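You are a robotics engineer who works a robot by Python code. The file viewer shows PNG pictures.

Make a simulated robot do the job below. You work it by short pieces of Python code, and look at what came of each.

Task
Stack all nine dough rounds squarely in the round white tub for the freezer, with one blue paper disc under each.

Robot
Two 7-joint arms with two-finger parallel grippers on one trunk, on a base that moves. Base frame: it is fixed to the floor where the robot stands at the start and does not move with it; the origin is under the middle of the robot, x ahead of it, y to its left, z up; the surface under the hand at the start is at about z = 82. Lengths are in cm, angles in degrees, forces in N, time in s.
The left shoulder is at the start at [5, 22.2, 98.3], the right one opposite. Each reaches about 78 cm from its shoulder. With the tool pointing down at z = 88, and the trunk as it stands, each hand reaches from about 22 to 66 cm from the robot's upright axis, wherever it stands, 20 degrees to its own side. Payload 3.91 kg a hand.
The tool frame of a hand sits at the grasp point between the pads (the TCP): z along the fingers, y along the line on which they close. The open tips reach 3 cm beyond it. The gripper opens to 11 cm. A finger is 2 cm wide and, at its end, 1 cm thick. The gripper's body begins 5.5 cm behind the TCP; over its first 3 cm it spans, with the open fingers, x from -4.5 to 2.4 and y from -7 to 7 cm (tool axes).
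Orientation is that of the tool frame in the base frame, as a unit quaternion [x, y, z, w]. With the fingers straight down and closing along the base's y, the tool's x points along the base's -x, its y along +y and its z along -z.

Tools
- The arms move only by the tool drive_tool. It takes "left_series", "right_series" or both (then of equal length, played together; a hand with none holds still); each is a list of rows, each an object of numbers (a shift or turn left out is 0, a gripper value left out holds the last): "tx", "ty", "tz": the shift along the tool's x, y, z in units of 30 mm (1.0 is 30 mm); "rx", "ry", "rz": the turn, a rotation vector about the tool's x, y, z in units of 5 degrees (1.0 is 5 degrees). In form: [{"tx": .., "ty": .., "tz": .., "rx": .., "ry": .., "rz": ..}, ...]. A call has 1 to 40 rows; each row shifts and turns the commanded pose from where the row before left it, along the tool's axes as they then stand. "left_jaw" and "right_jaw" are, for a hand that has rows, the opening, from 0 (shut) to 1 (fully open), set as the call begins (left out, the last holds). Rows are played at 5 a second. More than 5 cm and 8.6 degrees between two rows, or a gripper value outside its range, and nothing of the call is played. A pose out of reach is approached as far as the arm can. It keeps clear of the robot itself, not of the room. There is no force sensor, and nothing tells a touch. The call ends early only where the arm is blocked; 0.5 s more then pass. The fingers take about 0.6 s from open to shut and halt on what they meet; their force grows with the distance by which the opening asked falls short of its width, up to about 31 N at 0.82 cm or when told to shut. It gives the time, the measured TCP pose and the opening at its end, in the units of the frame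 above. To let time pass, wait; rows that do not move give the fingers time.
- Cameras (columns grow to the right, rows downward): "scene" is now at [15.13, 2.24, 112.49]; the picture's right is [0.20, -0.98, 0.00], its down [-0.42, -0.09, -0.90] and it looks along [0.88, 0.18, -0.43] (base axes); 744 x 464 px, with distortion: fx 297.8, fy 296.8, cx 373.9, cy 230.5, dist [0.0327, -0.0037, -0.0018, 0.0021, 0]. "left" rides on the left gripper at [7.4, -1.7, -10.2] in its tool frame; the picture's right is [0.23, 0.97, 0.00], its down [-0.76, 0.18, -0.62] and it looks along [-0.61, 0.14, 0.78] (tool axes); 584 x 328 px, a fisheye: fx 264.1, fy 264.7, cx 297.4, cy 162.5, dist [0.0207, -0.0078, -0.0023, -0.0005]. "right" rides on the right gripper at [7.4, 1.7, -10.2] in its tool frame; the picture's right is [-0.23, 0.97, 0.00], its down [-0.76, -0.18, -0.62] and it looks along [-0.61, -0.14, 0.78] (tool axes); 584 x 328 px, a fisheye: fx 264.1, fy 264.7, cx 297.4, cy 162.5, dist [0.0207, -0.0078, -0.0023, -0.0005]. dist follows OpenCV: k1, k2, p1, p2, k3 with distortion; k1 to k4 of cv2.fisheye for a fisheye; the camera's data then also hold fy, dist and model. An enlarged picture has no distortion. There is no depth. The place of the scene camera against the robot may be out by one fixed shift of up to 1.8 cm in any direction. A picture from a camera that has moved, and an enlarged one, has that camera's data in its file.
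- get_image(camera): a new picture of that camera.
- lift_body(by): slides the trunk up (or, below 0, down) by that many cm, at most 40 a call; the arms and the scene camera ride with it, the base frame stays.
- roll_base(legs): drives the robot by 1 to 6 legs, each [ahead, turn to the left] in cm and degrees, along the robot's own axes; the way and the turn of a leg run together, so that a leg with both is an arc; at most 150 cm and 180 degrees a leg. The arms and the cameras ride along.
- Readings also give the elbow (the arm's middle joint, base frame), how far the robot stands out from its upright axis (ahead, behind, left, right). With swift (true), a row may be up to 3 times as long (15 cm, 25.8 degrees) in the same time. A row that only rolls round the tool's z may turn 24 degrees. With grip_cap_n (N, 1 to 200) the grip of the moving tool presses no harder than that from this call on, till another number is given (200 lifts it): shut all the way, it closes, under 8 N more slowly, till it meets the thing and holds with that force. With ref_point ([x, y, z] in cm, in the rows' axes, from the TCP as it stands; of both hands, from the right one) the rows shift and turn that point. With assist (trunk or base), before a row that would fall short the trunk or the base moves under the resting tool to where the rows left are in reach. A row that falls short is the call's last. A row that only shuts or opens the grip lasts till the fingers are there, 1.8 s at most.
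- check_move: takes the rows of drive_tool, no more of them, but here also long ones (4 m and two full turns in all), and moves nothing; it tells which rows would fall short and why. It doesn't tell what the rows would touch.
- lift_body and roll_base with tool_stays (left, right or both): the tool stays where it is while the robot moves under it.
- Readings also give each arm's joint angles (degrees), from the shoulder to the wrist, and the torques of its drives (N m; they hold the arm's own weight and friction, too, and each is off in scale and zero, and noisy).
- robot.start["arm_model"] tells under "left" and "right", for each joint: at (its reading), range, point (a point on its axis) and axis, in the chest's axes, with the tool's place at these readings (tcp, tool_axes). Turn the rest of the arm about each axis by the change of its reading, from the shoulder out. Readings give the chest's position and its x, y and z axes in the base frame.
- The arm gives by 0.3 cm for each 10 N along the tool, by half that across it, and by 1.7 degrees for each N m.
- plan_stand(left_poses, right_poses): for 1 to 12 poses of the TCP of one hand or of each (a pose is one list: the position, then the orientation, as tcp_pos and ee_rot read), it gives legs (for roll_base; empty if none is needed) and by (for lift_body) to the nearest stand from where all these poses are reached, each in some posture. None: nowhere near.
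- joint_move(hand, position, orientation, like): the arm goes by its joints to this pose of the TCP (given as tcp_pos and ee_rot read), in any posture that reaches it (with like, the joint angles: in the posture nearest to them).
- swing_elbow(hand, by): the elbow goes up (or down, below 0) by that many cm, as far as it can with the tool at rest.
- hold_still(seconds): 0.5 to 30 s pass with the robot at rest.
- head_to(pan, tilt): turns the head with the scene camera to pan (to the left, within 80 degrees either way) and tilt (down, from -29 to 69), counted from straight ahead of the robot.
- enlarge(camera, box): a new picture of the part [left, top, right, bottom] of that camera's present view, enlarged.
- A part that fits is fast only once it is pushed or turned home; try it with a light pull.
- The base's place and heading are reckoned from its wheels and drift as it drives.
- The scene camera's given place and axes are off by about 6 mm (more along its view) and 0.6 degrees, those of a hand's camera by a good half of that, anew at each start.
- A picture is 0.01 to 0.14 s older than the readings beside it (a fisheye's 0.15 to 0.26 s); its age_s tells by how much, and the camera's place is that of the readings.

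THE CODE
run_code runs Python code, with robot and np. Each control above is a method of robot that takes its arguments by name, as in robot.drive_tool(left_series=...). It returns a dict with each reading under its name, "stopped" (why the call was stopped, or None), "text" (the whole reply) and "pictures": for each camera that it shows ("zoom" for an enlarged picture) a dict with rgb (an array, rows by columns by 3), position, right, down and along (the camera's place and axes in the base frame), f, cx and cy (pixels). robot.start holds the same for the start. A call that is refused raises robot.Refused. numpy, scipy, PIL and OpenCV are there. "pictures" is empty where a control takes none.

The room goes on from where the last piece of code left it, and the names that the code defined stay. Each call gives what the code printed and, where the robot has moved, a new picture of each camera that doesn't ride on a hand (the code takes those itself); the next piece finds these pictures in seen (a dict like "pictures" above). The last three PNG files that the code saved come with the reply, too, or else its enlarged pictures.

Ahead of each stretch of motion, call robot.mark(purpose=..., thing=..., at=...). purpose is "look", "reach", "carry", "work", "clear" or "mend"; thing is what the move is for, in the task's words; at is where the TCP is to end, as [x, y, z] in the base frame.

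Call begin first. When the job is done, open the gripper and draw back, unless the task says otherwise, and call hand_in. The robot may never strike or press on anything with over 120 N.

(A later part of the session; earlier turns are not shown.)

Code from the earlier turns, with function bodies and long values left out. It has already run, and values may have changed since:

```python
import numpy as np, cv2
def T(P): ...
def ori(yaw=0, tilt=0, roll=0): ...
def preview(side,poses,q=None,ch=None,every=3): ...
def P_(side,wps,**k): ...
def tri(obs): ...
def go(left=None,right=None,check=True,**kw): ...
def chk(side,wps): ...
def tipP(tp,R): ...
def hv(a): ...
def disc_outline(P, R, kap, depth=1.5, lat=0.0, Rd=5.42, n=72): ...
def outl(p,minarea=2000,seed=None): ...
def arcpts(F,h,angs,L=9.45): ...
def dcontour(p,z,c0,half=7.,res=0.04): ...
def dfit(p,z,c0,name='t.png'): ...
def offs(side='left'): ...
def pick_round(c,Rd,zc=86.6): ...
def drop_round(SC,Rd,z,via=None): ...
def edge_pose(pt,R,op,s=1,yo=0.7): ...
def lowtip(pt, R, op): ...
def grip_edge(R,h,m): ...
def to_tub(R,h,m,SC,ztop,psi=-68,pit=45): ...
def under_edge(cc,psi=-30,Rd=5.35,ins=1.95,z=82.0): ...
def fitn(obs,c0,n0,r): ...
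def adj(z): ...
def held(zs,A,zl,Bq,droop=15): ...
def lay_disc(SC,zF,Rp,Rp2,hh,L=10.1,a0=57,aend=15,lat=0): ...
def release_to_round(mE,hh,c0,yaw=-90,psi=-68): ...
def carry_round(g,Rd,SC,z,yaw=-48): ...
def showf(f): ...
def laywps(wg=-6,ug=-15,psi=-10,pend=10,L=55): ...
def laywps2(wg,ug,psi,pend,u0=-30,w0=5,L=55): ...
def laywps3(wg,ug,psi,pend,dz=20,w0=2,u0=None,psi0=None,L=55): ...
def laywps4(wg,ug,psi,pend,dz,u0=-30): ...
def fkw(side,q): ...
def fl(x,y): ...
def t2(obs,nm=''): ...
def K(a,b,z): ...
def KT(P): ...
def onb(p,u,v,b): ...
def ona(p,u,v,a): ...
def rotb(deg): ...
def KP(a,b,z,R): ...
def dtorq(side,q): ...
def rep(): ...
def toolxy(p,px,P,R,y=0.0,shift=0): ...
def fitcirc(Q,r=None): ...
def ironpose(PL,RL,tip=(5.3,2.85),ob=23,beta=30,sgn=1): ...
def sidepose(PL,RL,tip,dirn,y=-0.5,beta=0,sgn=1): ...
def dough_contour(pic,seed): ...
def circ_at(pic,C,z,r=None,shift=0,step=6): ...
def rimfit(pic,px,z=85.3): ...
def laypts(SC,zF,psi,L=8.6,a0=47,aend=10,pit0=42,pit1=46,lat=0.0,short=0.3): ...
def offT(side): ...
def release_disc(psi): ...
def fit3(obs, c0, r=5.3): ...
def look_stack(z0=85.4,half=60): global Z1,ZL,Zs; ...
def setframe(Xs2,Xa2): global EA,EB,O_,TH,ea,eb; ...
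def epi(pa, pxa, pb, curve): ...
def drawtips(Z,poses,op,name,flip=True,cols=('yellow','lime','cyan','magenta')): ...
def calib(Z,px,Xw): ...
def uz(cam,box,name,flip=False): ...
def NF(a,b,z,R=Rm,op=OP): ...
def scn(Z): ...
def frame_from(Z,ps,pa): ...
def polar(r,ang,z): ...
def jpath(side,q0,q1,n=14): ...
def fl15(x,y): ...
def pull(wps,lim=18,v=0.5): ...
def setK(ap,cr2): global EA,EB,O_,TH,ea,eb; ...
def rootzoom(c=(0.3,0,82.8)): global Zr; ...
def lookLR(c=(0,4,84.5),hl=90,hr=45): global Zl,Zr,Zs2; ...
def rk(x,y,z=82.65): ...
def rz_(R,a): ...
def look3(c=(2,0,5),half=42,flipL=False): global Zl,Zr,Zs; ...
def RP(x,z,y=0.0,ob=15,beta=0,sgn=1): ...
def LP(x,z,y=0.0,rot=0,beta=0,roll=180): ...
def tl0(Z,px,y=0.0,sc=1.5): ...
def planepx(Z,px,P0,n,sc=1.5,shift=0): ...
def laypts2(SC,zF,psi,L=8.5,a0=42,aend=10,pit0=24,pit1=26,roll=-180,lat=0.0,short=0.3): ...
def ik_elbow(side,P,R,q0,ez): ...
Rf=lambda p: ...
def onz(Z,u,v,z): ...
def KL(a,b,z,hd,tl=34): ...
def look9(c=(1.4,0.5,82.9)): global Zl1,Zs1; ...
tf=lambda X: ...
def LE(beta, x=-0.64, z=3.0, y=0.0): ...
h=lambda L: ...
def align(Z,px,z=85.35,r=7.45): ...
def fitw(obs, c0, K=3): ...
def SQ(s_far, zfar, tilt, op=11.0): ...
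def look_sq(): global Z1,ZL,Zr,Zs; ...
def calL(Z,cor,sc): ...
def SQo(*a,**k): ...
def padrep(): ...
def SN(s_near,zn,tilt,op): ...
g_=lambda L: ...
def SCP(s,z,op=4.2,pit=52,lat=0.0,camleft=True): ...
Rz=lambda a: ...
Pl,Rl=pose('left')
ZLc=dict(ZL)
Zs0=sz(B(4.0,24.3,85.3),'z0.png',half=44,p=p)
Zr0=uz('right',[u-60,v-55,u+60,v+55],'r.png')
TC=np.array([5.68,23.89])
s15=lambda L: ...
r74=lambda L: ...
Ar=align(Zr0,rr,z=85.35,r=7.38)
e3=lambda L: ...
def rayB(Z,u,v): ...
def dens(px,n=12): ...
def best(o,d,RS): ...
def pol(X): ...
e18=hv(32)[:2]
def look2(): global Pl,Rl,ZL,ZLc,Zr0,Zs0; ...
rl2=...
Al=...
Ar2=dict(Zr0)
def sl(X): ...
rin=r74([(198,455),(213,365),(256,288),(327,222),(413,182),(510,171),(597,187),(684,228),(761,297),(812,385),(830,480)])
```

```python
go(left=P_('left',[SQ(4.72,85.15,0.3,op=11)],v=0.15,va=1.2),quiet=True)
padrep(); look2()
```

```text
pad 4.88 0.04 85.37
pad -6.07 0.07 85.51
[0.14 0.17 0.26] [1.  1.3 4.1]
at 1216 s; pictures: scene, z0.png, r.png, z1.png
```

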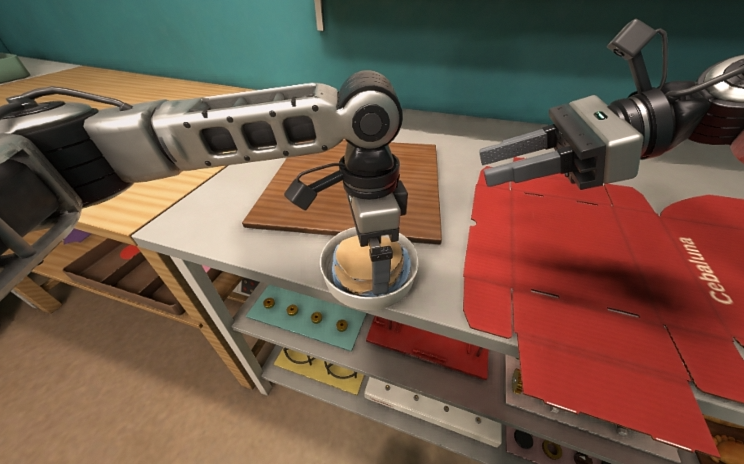

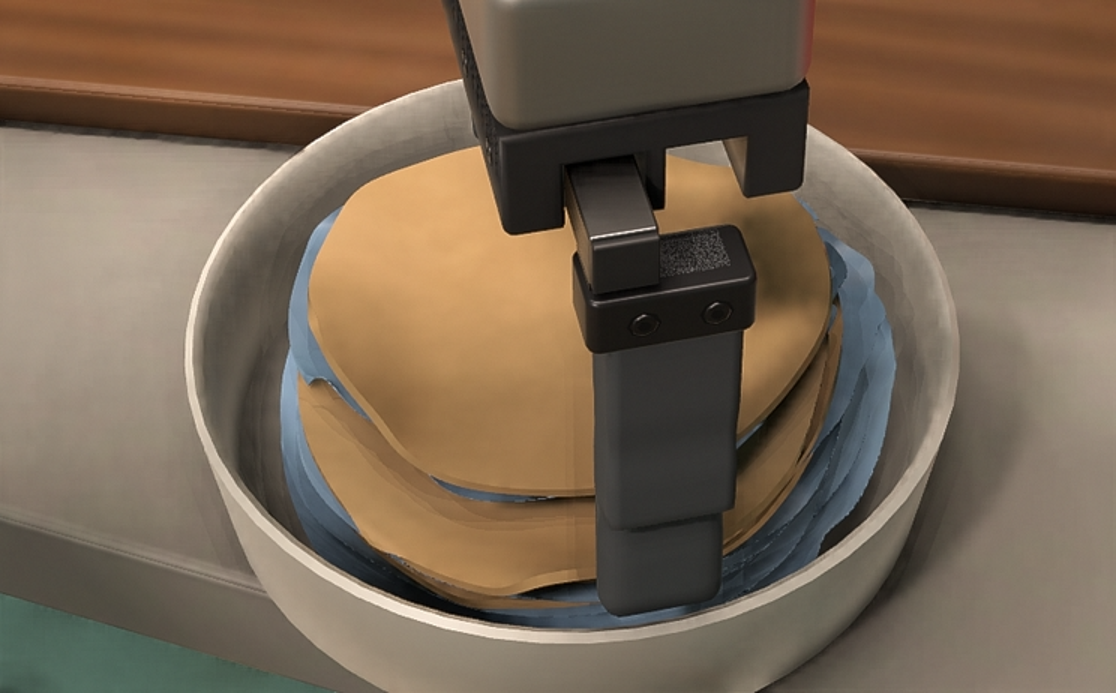

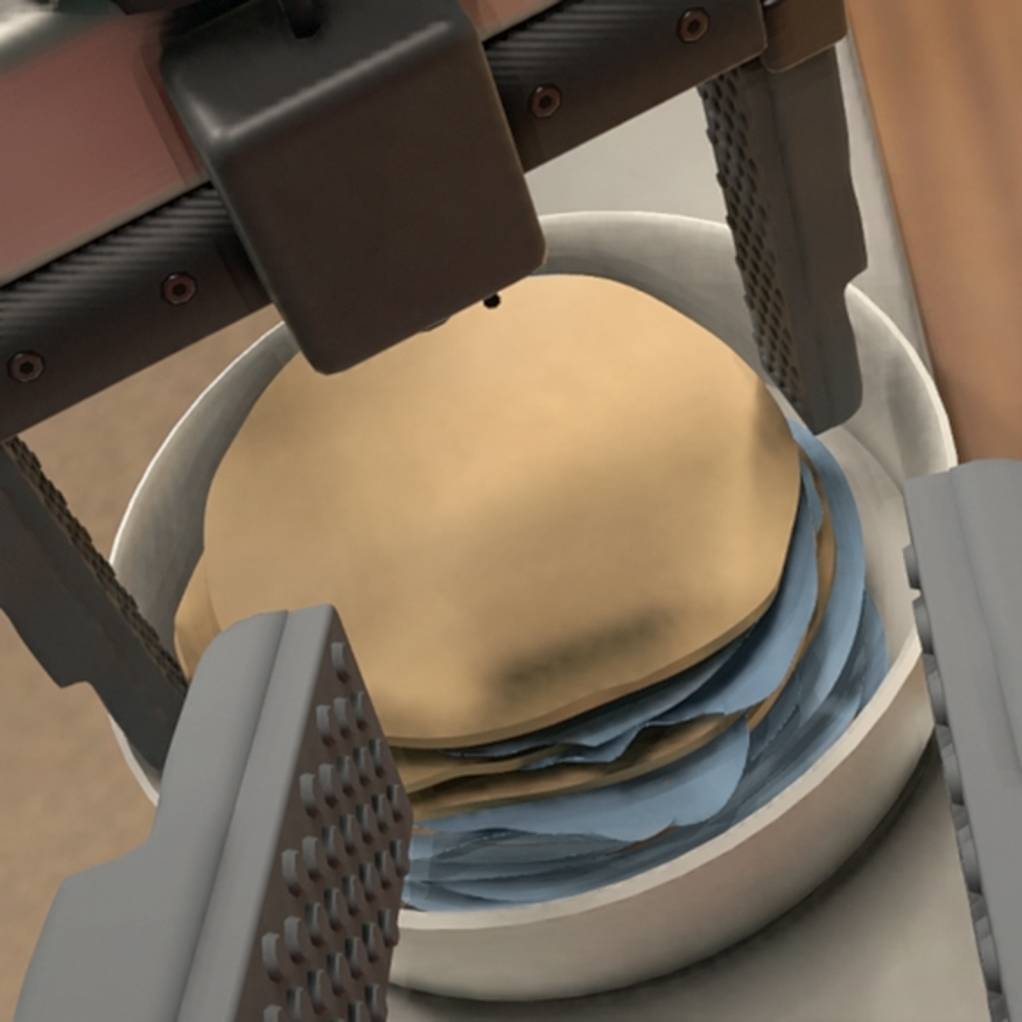

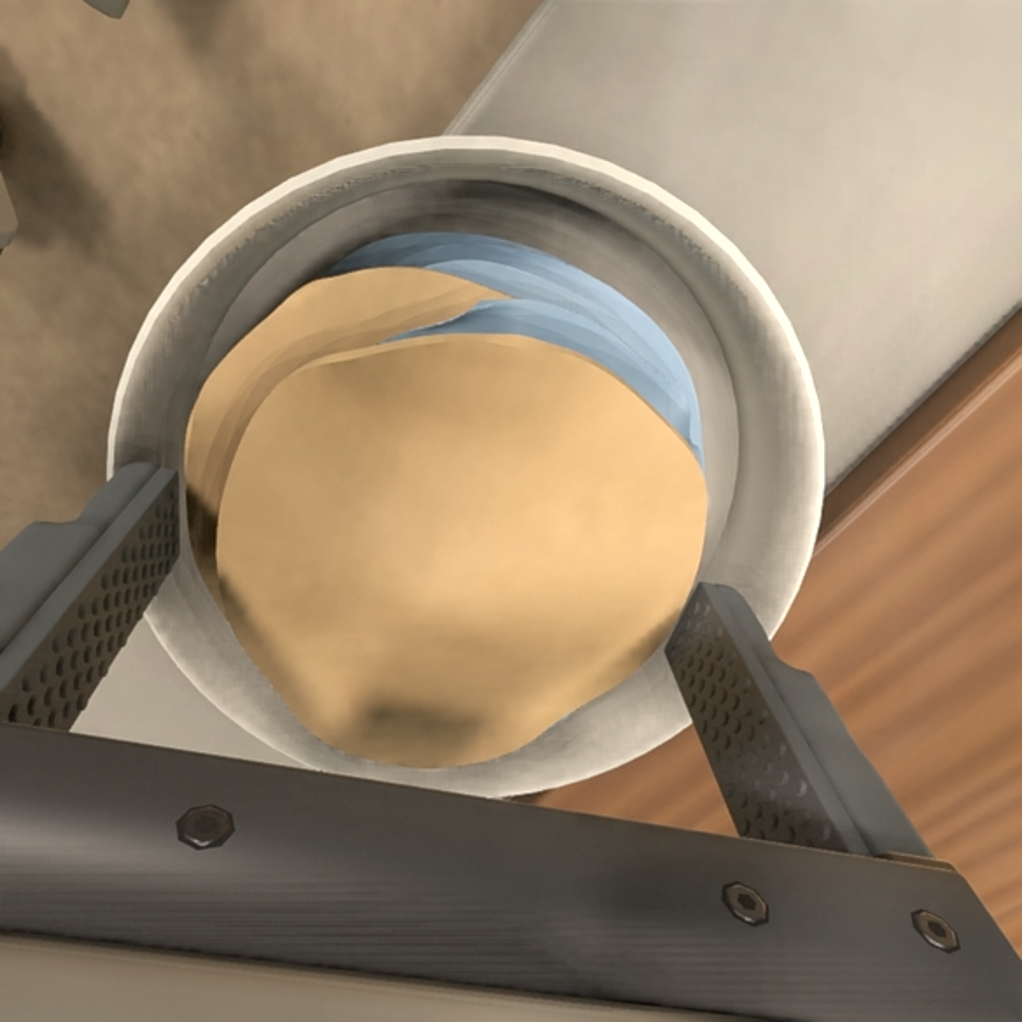

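```python
go(left=P_('left',[SQ(4.95,85.25,-0.6,op=11),SQ(5.3,85.25,-1.2,op=11)],v=0.2,va=1.0,blend=0.05),quiet=True)
padrep(); look2()
```

```text
pad 5.47 -0.02 85.28
pad -5.51 0.04 85.12
[0.15 0.13 0.07] [-0.4 -1.4  0.9]
at 1218 s; pictures: scene, z0.png, r.png, z1.png
```

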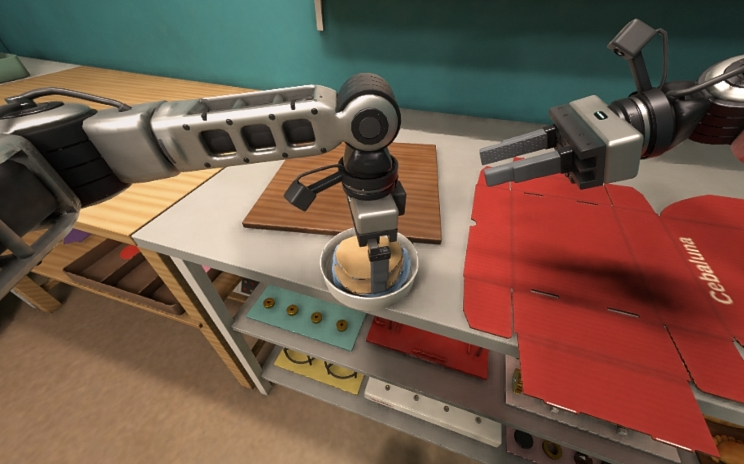

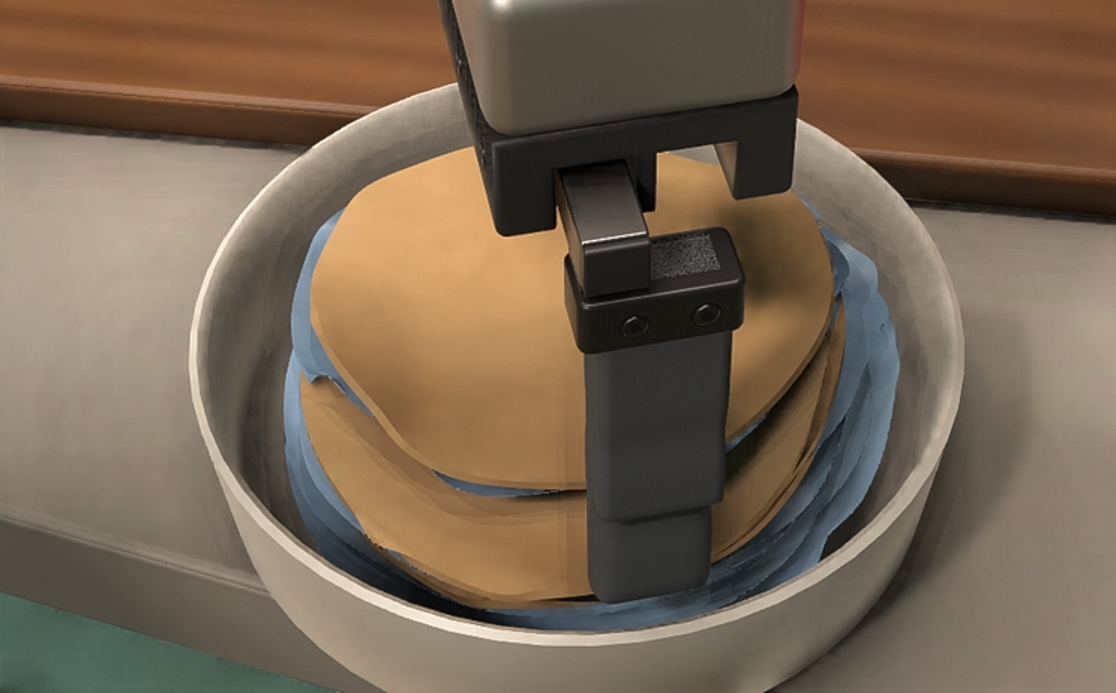

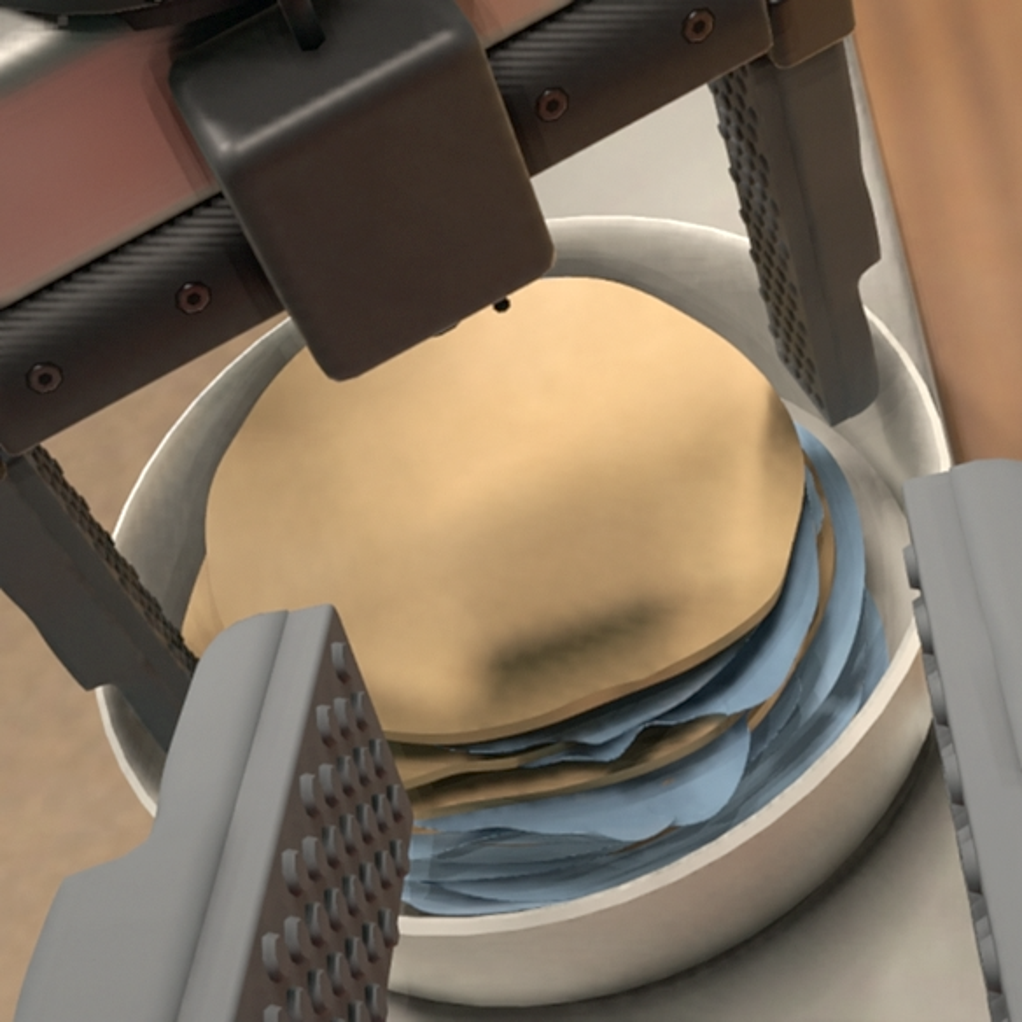

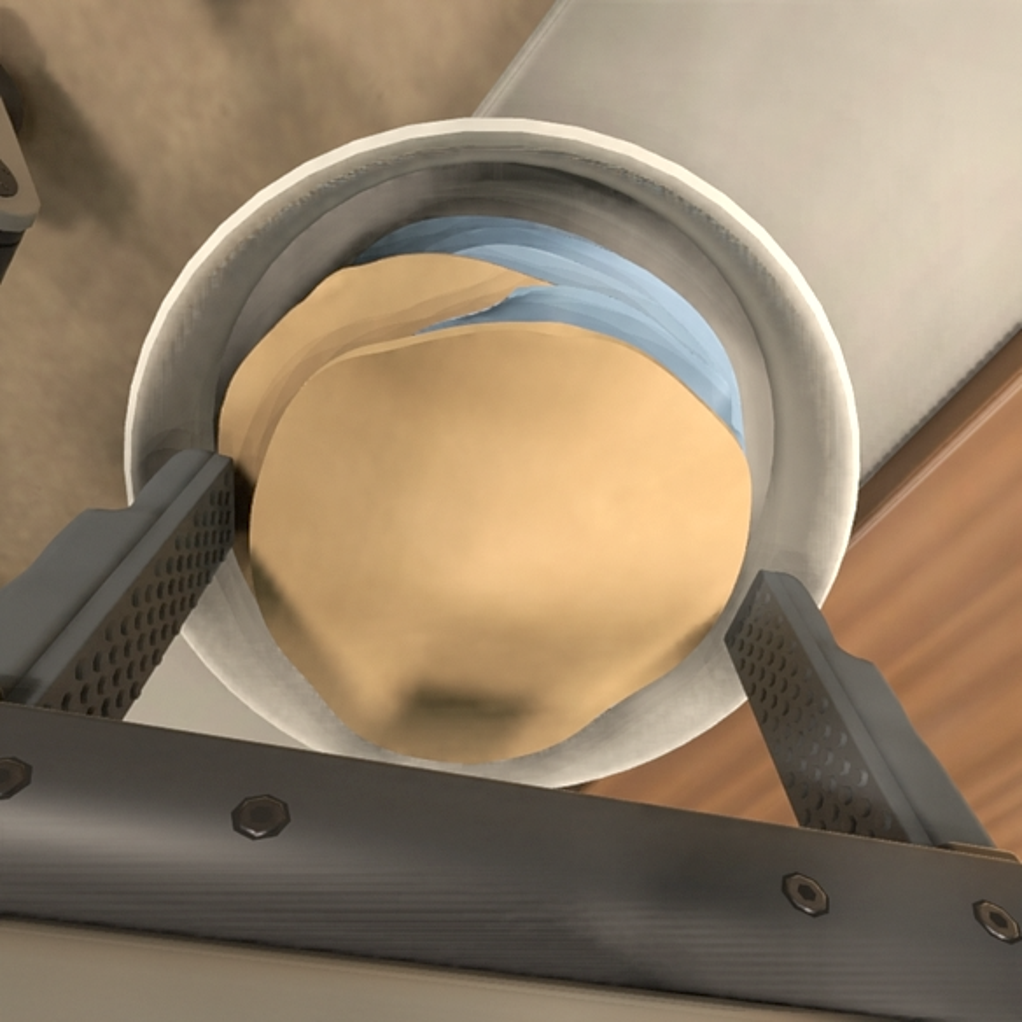

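```python
rl3=r74([(124,450),(140,360),(190,265),(270,185),(370,133),(480,117),(590,131),(700,180),(790,270),(845,370),(860,470),(850,550),(820,610),(720,722),(620,772),(540,787),(300,745),(200,655)])
print(fitcirc(np.array([onz(ZLc,u,v,85.35)[:2] for u,v in rl3]))[0])
c_=fitcirc(np.array([onz(ZLc,u,v,85.35)[:2] for u,v in rl3]))[0]; dsh=(c_[:2]-np.array([5.68,23.9]))@e18; print('tub shift along',dsh)
sf=5.13+dsh-0.17
go(left=P_('left',[SQ(sf+0.03,85.25,-1.2,op=11),SQ(sf+0.03,85.25,-4.2,op=11)],v=0.25,va=1.2,blend=0.03),quiet=True)
padrep(); look2()
```

```text
[ 5.56 23.9   7.31]
tub shift along -0.10176751469688053
pad 5.01 -0.11 85.21
pad -5.95 -0.09 84.43
[ 0.16 -0.   -0.03] [-0.7 -1.3  2.2]
at 1219 s; pictures: scene, z0.png, r.png, z1.png
```

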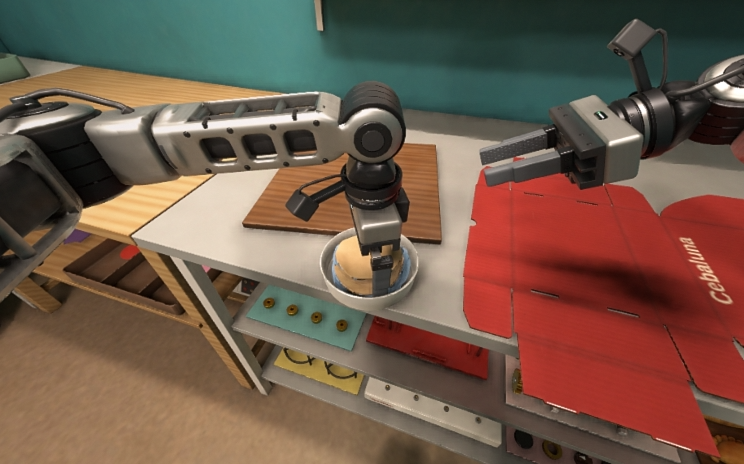

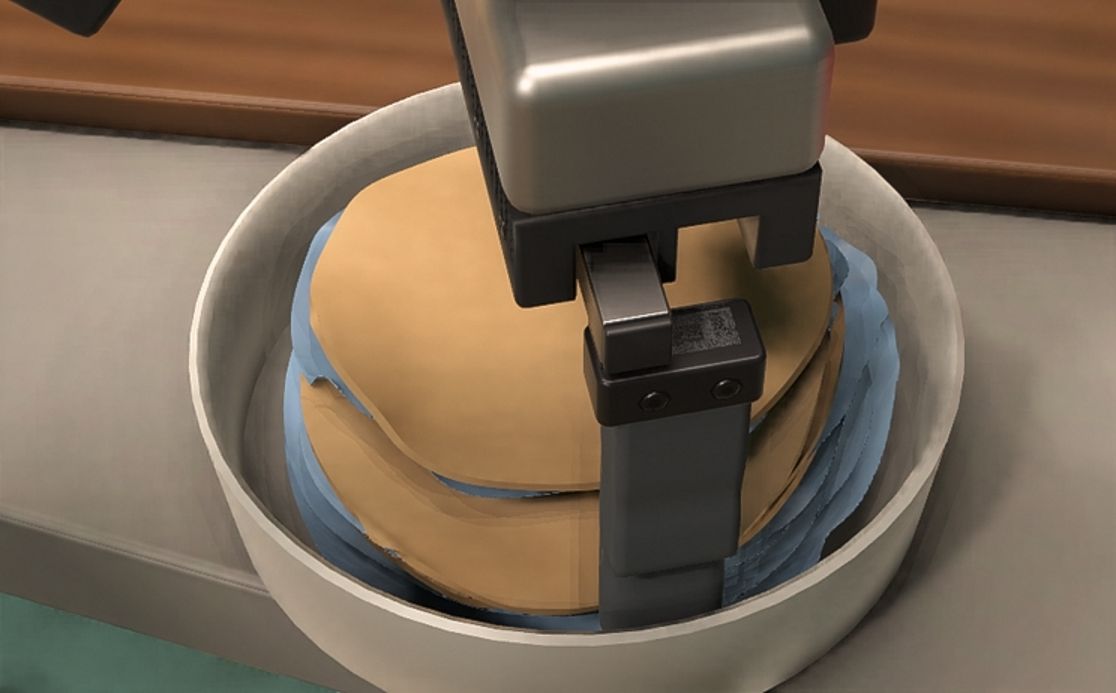

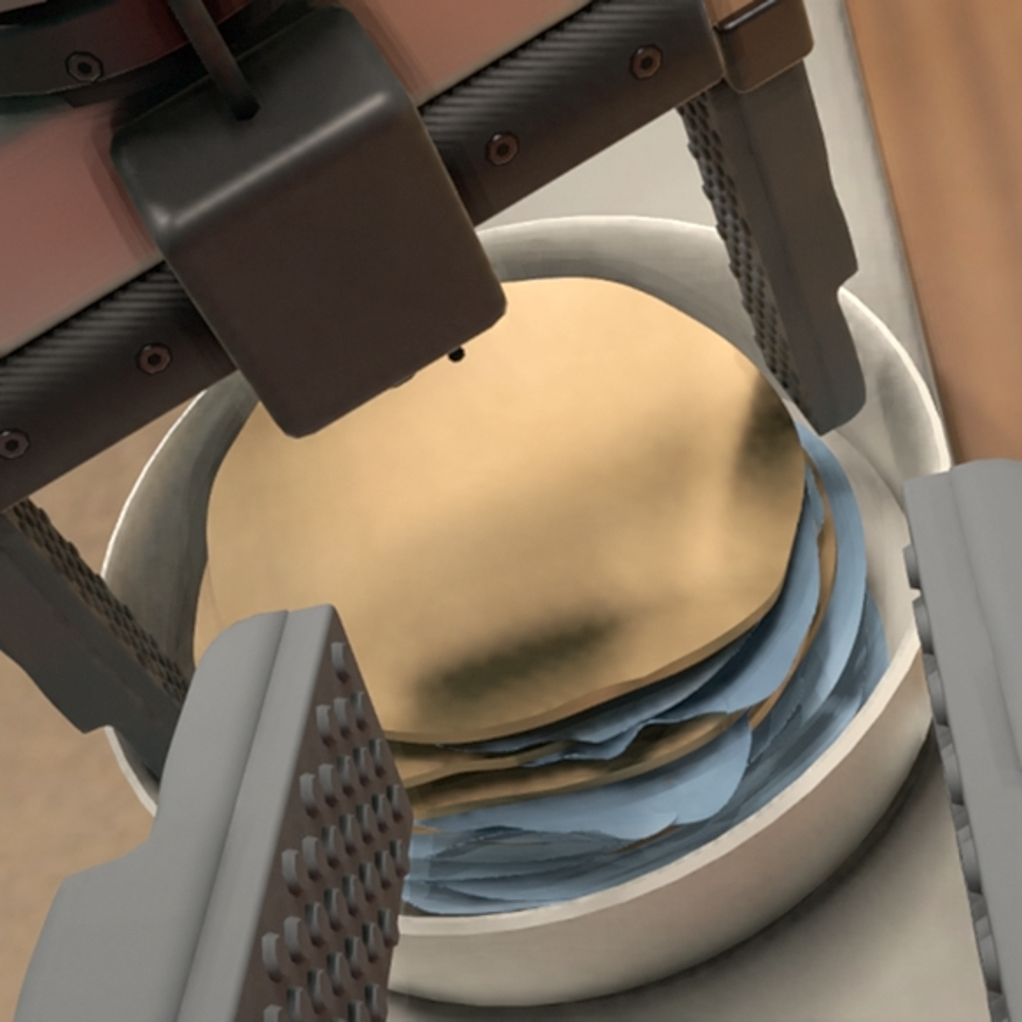

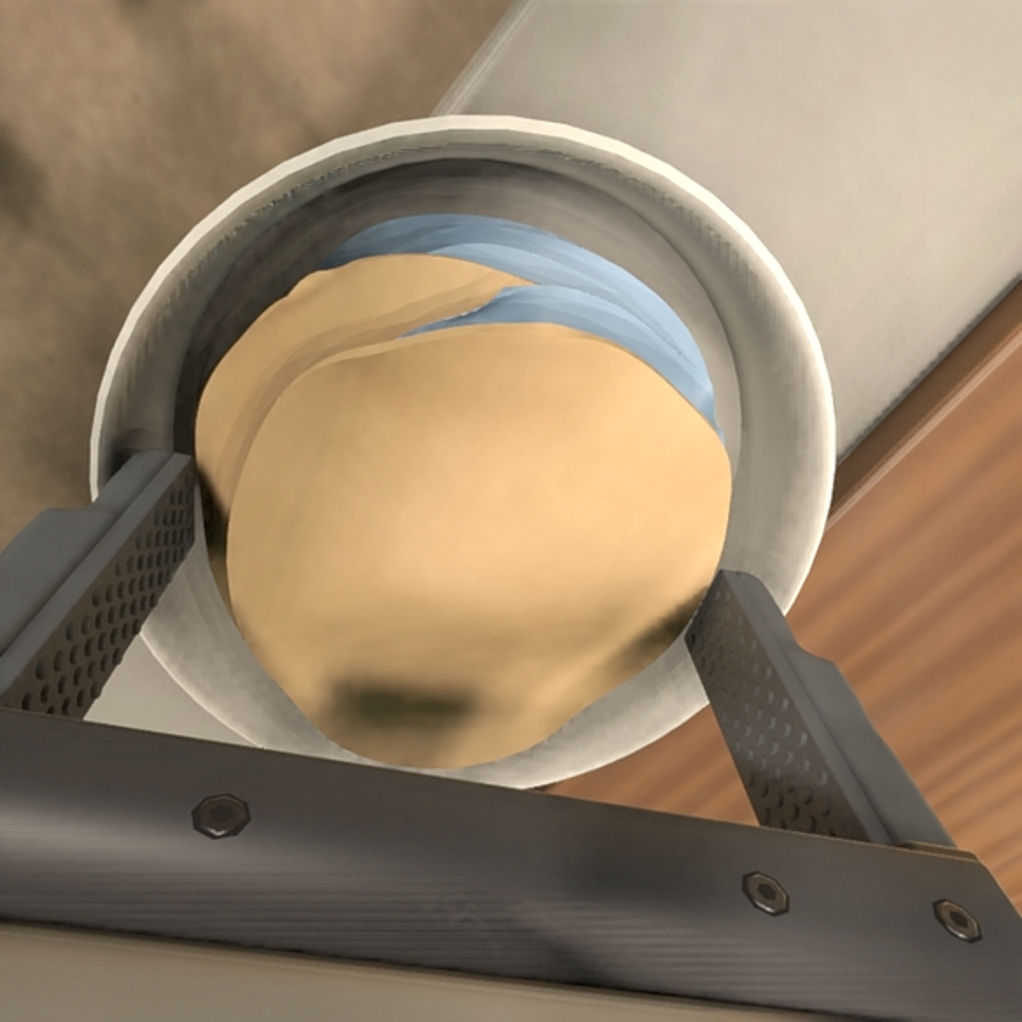

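```python
go(left=P_('left',[SQ(sf+0.65,85.25,-3.4,op=11)],v=0.2,va=1.2),quiet=True)
padrep(); look2()
```

```text
pad 5.55 -0.02 85.37
pad -5.42 0.01 84.68
[0.03 0.03 0.1 ] [-0.6 -0.5  1.1]
at 1220 s; pictures: scene, z0.png, r.png, z1.png
```

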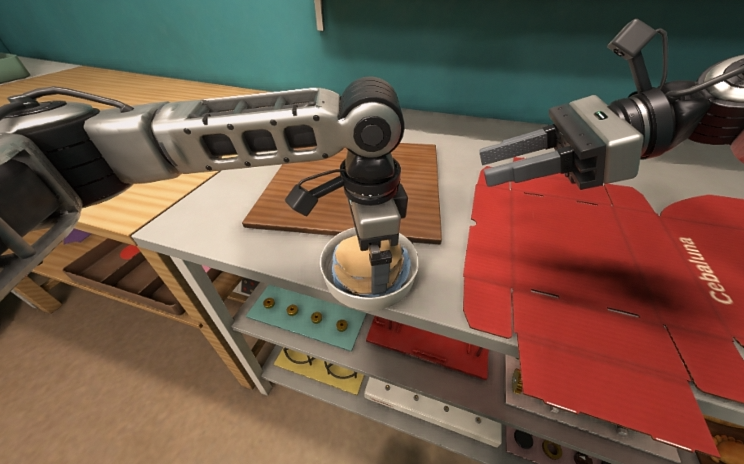

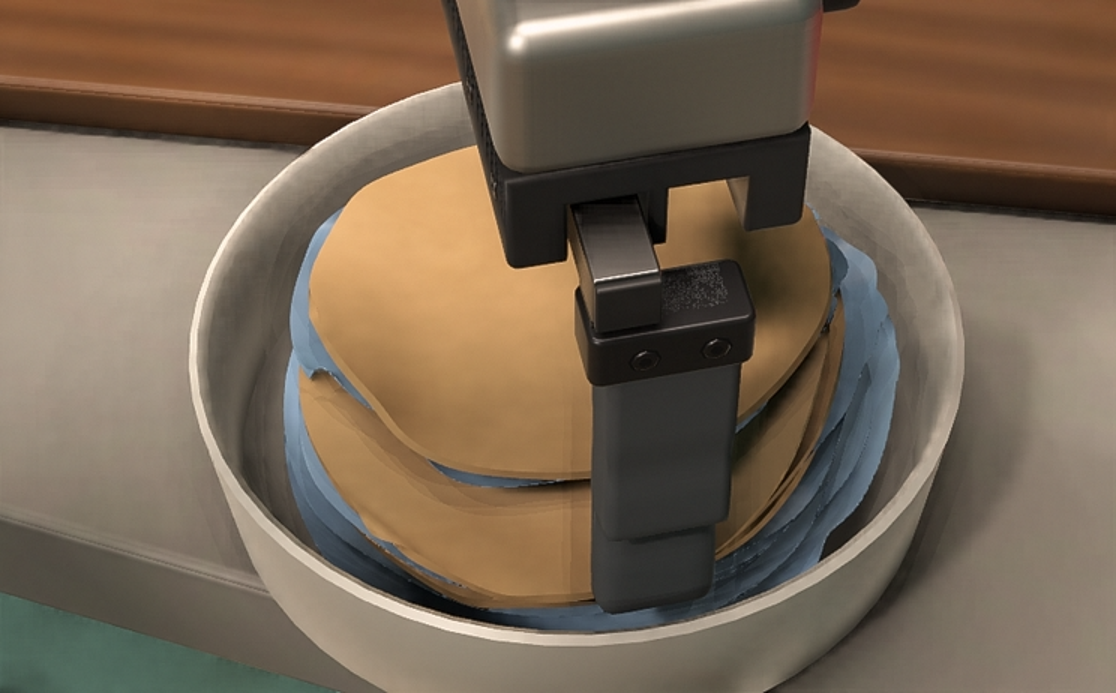

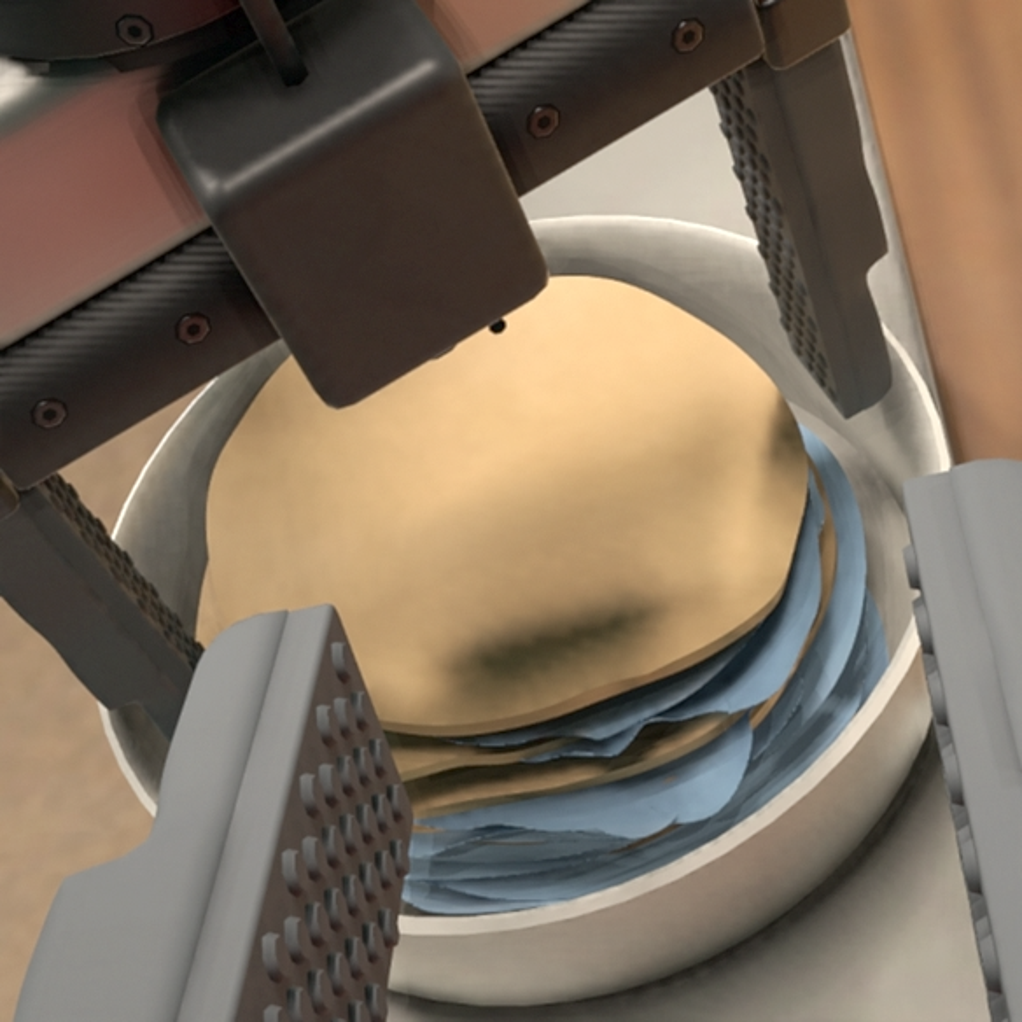

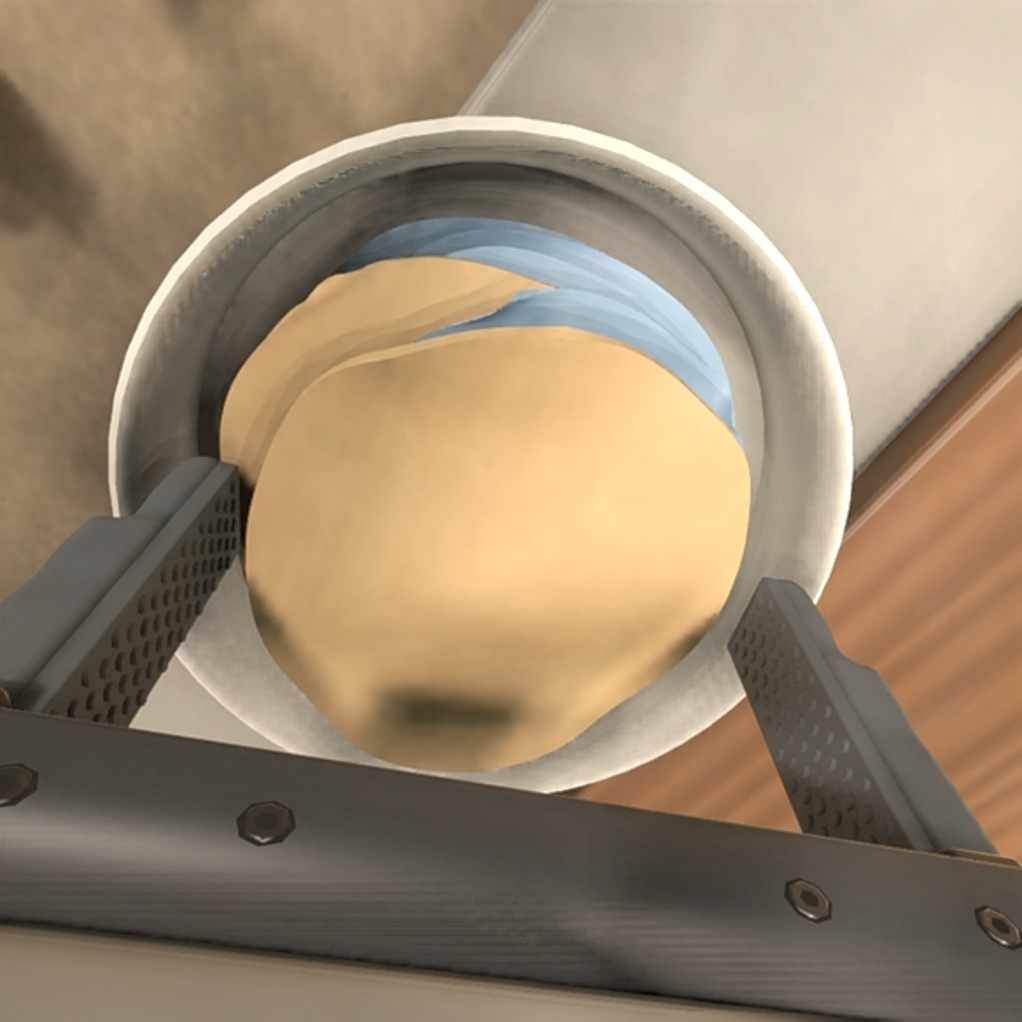

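```python
ax=np.array([5.56,23.88]); cc=np.r_[ax,7.35]; TC=ax.copy()
w0=SQ(5.45,86.0,2,op=11)
Rq=ori(-34,0); e18=hv(56)[:2]
pth=P_('left',[w0,SQ(5.1,86.7,0,op=11)],v=0.7,va=6,blend=0.2); preview('left',pth)
go(left=pth,quiet=True)
padrep(); look2()
```

```text
0 [ 5.6 23.8 88.1] [ 82.  36. -81. 104.  82. -96.   9.] 0.0 elbow [ -8.  49. 104.]
3 [ 5.5 23.8 89.3] [ 83.  36. -79. 102.  87. -97.  13.] 0.0 elbow [ -8.  49. 105.]
6 [ 5.4 23.6 89.7] [ 83.  36. -79. 103.  86. -98.  31.] 0.0 elbow [ -8.  49. 105.]
7 [ 5.3 23.5 89.7] [ 83.  36. -79. 103.  86. -98.  32.] 0.0 elbow [ -8.  49. 105.]
pad 5.28 -0.1 86.79
pad -5.71 -0.09 86.77
[0.15 0.12 0.08] [-0.9  0.   1.2]
at 1222 s; pictures: scene, z0.png, r.png, z1.png
```

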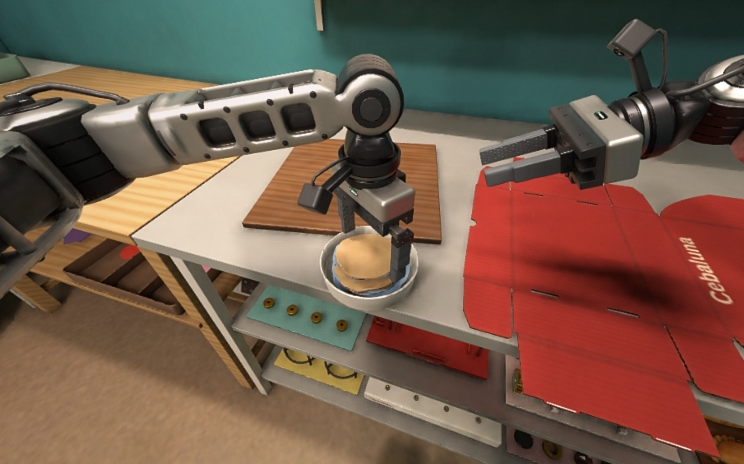

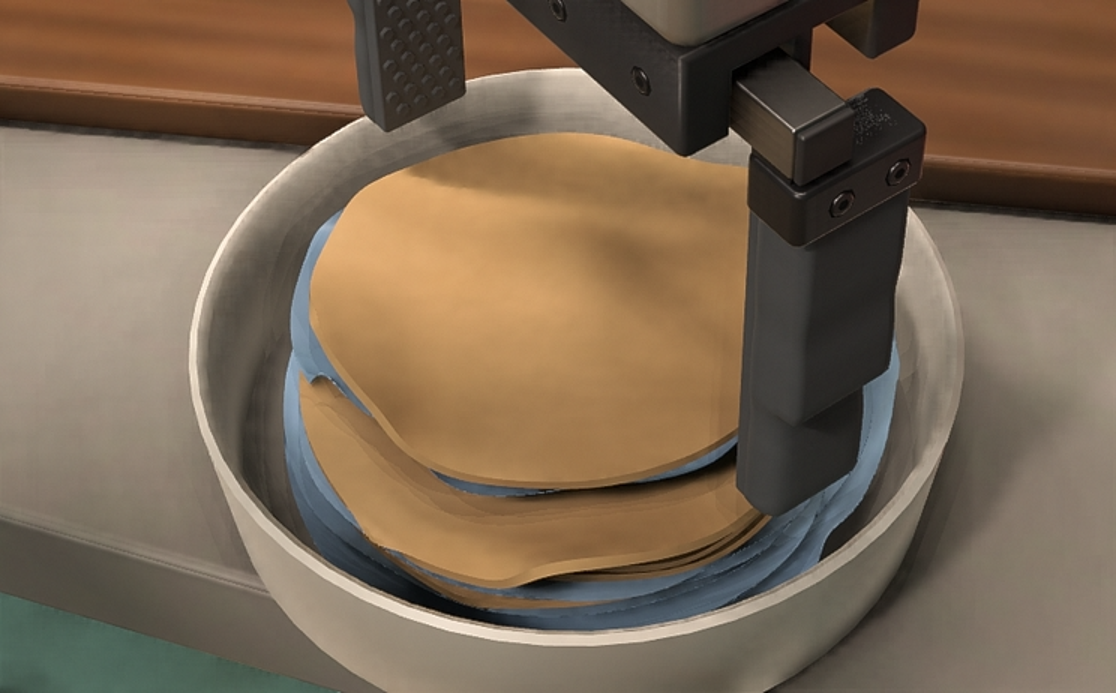

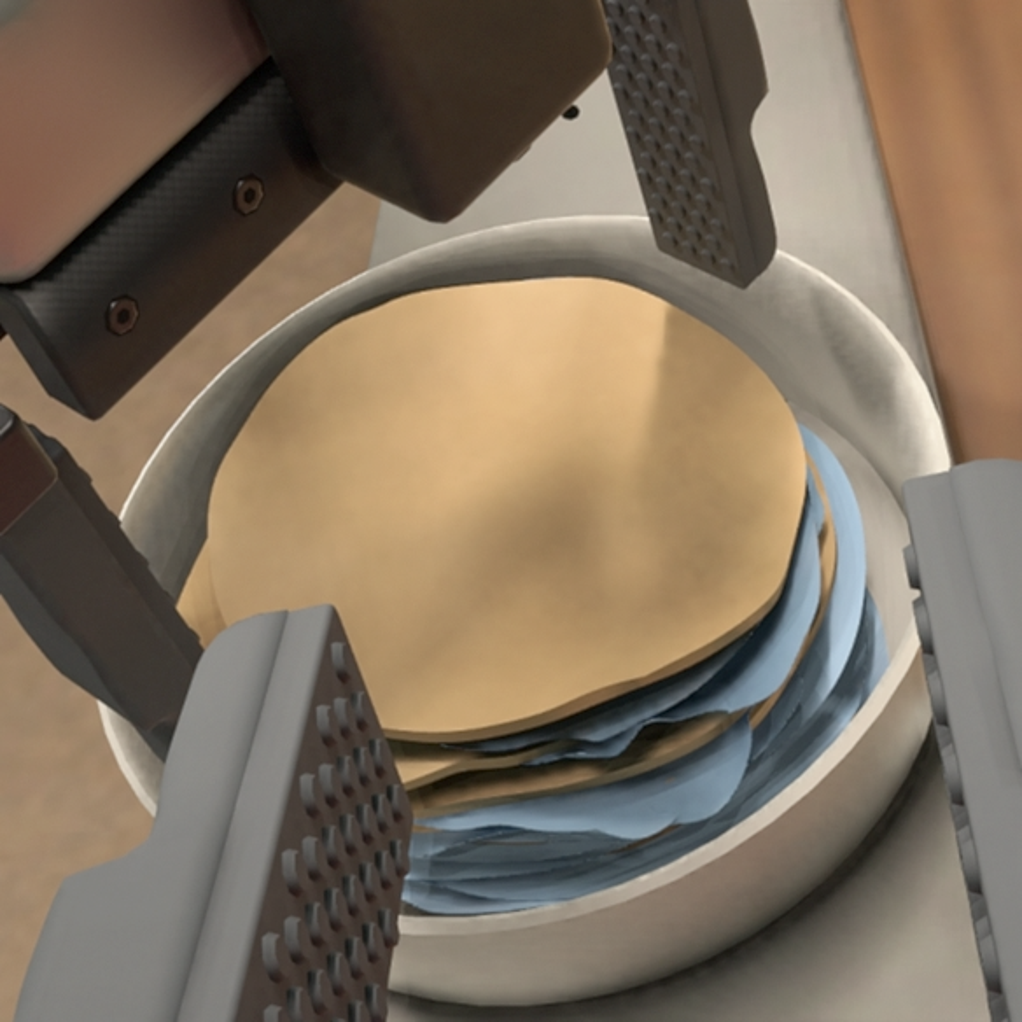

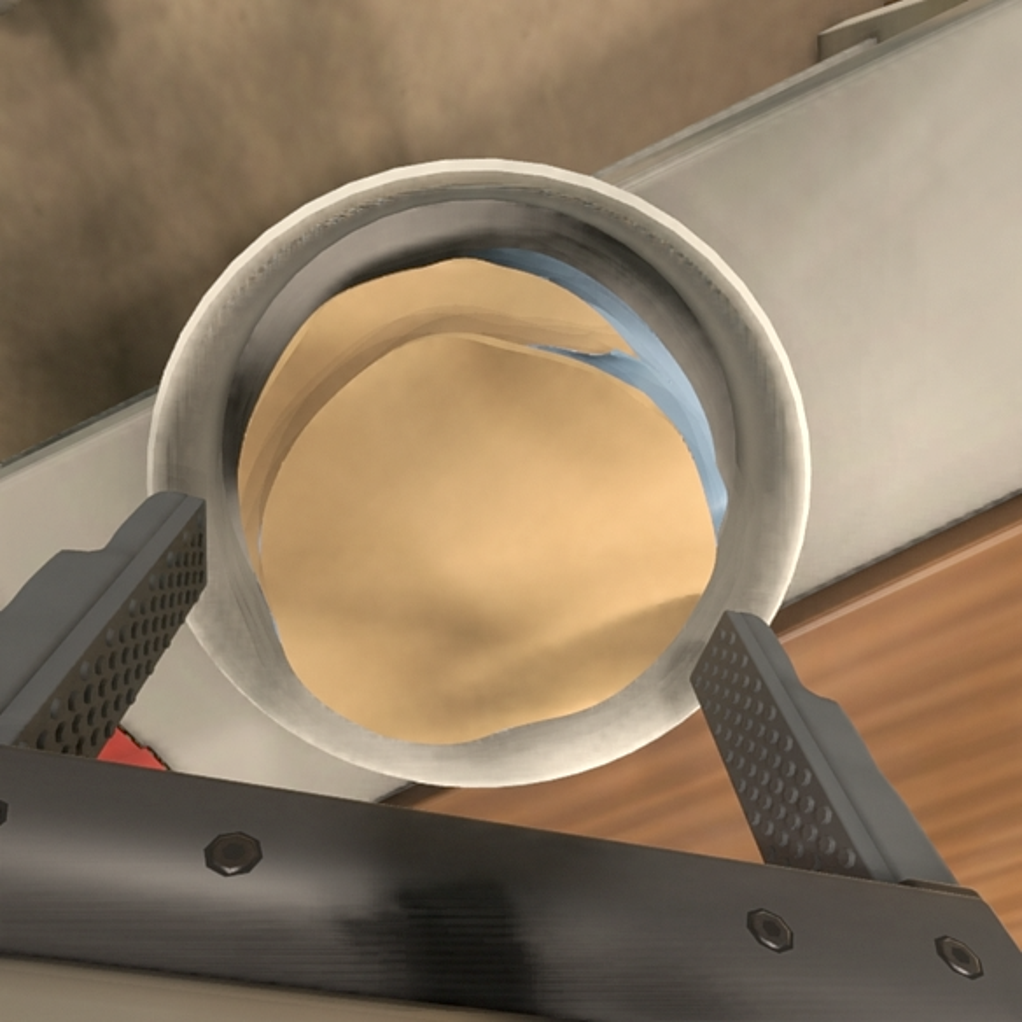

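```python
rl4=r74([(147,470),(160,380),(205,290),(280,220),(370,174),(470,158),(560,168),(650,202),(730,265),(790,355),(811,470),(802,550),(778,615),(690,720),(600,768),(490,787),(390,774),(300,738),(230,683),(190,630)])
print(fitcirc(np.array([onz(ZLc,u,v,85.35)[:2] for u,v in rl4]))[0])
TC=np.array([5.56,23.82])
rs=s15([(189,360),(205,275),(252,200),(322,140),(500,73),(940,258),(964,358),(946,448),(886,535),(796,598),(696,632),(566,646),(456,633),(354,595),(264,531),(208,448)])
As=align(Zs0,rs,z=85.35,r=7.38); Al=align(ZLc,rl4,z=85.35,r=7.38)
r8l=r74([(258,578),(246,540),(238,490),(245,440),(265,390),(300,328),(340,293),(400,272),(440,263),(467,258),(520,269),(570,291),(610,322),(637,354)])
r8s=s15([(300,375),(303,414),(320,460),(345,505),(368,538),(400,555),(440,571),(480,580),(510,580),(540,568),(580,558),(630,551),(680,543),(720,526),(750,505)])
RS=[rayB(As,*p) for p in dens(r8s)]
for p_ in r8l:
    dist,X=best(*rayB(Al,*p_),RS); print(np.round(p_),round(dist,2),pol(X), pol(onz(Al,*p_,85.55)))
for p_ in r74([(717,550),(705,610),(680,650),(640,687)]): print('r9',pol(onz(Al,*p_,85.7)))
```

```text
[ 5.62 23.7   7.39]
[ 1.11 -0.33 -0.3 ] 0.05
[-0.05  0.11 -0.02] 0.03
[147. 330.] 1.57 (252, np.float64(5.12), np.float64(85.58)) (252, np.float64(5.13), np.float64(85.55))
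[141. 309.] 0.77 (242, np.float64(5.27), np.float64(85.49)) (241, np.float64(5.25), np.float64(85.55))
[136. 280.] 0.03 (230, np.float64(5.48), np.float64(85.43)) (229, np.float64(5.45), np.float64(85.55))
[140. 251.] 0.0 (218, np.float64(5.59), np.float64(85.41)) (218, np.float64(5.57), np.float64(85.55))
[151. 223.] 0.01 (206, np.float64(5.67), np.float64(85.59)) (206, np.float64(5.67), np.float64(85.55))
[171. 187.] 0.02 (193, np.float64(5.93), np.float64(85.55)) (193, np.float64(5.93), np.float64(85.55))
[194. 167.] 0.02 (185, np.float64(6.0), np.float64(85.07)) (184, np.float64(6.02), np.float64(85.55))
[229. 155.] 0.01 (174, np.float64(5.9), np.float64(84.79)) (173, np.float64(5.97), np.float64(85.55))
[251. 150.] 0.01 (166, np.float64(5.89), np.float64(84.72)) (166, np.float64(5.97), np.float64(85.55))
[267. 147.] 0.01 (161, np.float64(5.93), np.float64(84.75)) (161, np.float64(6.01), np.float64(85.55))
[297. 154.] 0.01 (152, np.float64(5.84), np.float64(85.19)) (152, np.float64(5.88), np.float64(85.55))
[326. 166.] 0.0 (144, np.float64(5.79), np.float64(86.03)) (143, np.float64(5.74), np.float64(85.55))
[349. 184.] 0.01 (133, np.float64(5.54), np.float64(85.37)) (134, np.float64(5.55), np.float64(85.55))
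[364. 202.] 0.0 (126, np.float64(5.37), np.float64(85.66)) (126, np.float64(5.37), np.float64(85.55))
r9 (75, np.float64(5.31), np.float64(85.7))
r9 (58, np.float64(5.43), np.float64(85.7))
r9 (46, np.float64(5.4), np.float64(85.7))
r9 (31, np.float64(5.3), np.float64(85.7))
at 1222 s; pictures: none, as the robot has not moved
```

```python
rr=r74([(98,690),(112,548),(172,437),(257,340),(368,270),(500,226),(620,216),(800,258),(870,305),(920,370),(949,450),(918,665),(850,753),(750,838),(640,898),(520,931),(420,934),(150,805),(112,740)])
Ar=align(Zr0,rr,z=85.35,r=7.38)
r9l=r74([(262,560),(268,500),(290,445),(335,390),(400,348),(450,334),(530,348),(600,368),(660,408),(700,465),(717,550),(705,610),(680,650),(640,687),(580,712),(520,728),(440,744),(380,735),(320,705),(285,650)])
r9s=s15([(310,300),(318,260),(335,220),(362,188),(420,162),(490,142),(560,132),(620,139),(690,158),(745,168),(730,437),(660,470),(560,484),(480,478),(430,460),(385,415),(335,360)])
r9r=r74([(207,525),(217,475),(252,410),(307,345),(380,306),(450,288),(520,280),(580,276),(630,286),(700,320),(757,368),(797,423),(807,472),(800,540),(781,592),(737,630),(668,665),(598,696),(520,724),(450,734),(385,728),(222,620)])
f9=fitw([(Ar,r9r),(Al,r9l),(As,r9s)],[5.7,24,86.2],K=3); print(f9[0][:4],f9[2])
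for X in f9[1]: print(pol(X))
def sl(X): d=X[:2]-TC; return np.round([d@e18,d@np.array([-e18[1],e18[0]]),X[2]],2)
for nme,pl_,pr_,(x,y) in (('far',(691,683),(745,288),(-1,5.5)),('far+',(725,612),(657,248),(1,5.5))):
    X,e=tri([(Al,*r74([pl_])[0]),(Ar,*r74([pr_])[0])]); print(nme,sl(T(X)),e,'kin',sl(T(Pl+Rl@np.array([x,y,3.0]))))
for p_,(x,y) in (((206,501),(1,-5.5)),((206,582),(-1,-5.5))): print(sl(onz(Al,*r74([p_])[0],86.55)),sl(T(Pl+Rl@np.array([x,y,3.0]))))
```

```text
[ 0.32 -0.08 -0.07] 0.04
[ 5.64 23.99 86.31  4.92] 0.08
(2, np.float64(5.04), np.float64(85.5))
(32, np.float64(5.1), np.float64(85.7))
(60, np.float64(5.06), np.float64(86.0))
(90, np.float64(5.08), np.float64(86.3))
(118, np.float64(4.98), np.float64(86.5))
(148, np.float64(5.03), np.float64(86.7))
(178, np.float64(4.86), np.float64(86.6))
(209, np.float64(4.76), np.float64(86.3))
(240, np.float64(4.66), np.float64(86.5))
(270, np.float64(4.72), np.float64(86.9))
(302, np.float64(4.84), np.float64(86.7))
(332, np.float64(4.92), np.float64(86.0))
far [ 5.35 -1.11 86.82] [[-0.7, -0.4], [0.5, -1.1]] kin [ 5.34 -1.07 86.8 ]
far+ [ 5.33  0.83 86.79] [[0.2, 0.1], [-0.2, 0.2]] kin [ 5.34  0.93 86.78]
[-5.78  0.73 86.55] [-5.66  0.95 86.76]
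[-5.8  -1.14 86.55] [-5.66 -1.05 86.78]
at 1222 s; pictures: none, as the robot has not moved
```

```python
ax=TC.copy(); cc=np.r_[ax,7.35]
go(left=P_('left',[SQ(5.28,85.5,3.5,op=11),SQ(4.98,85.5,3.0,op=11),SQ(4.98,85.5,-1.8,op=11)],v=0.4,va=1.6,blend=0.05),quiet=True)
padrep(); look2()
```

```text
pad 5.19 0.1 85.6
pad -5.78 0.09 85.26
[0.04 0.24 0.1 ] [ 1.1 -1.   0.6]
at 1225 s; pictures: scene, z0.png, r.png, z1.png
```

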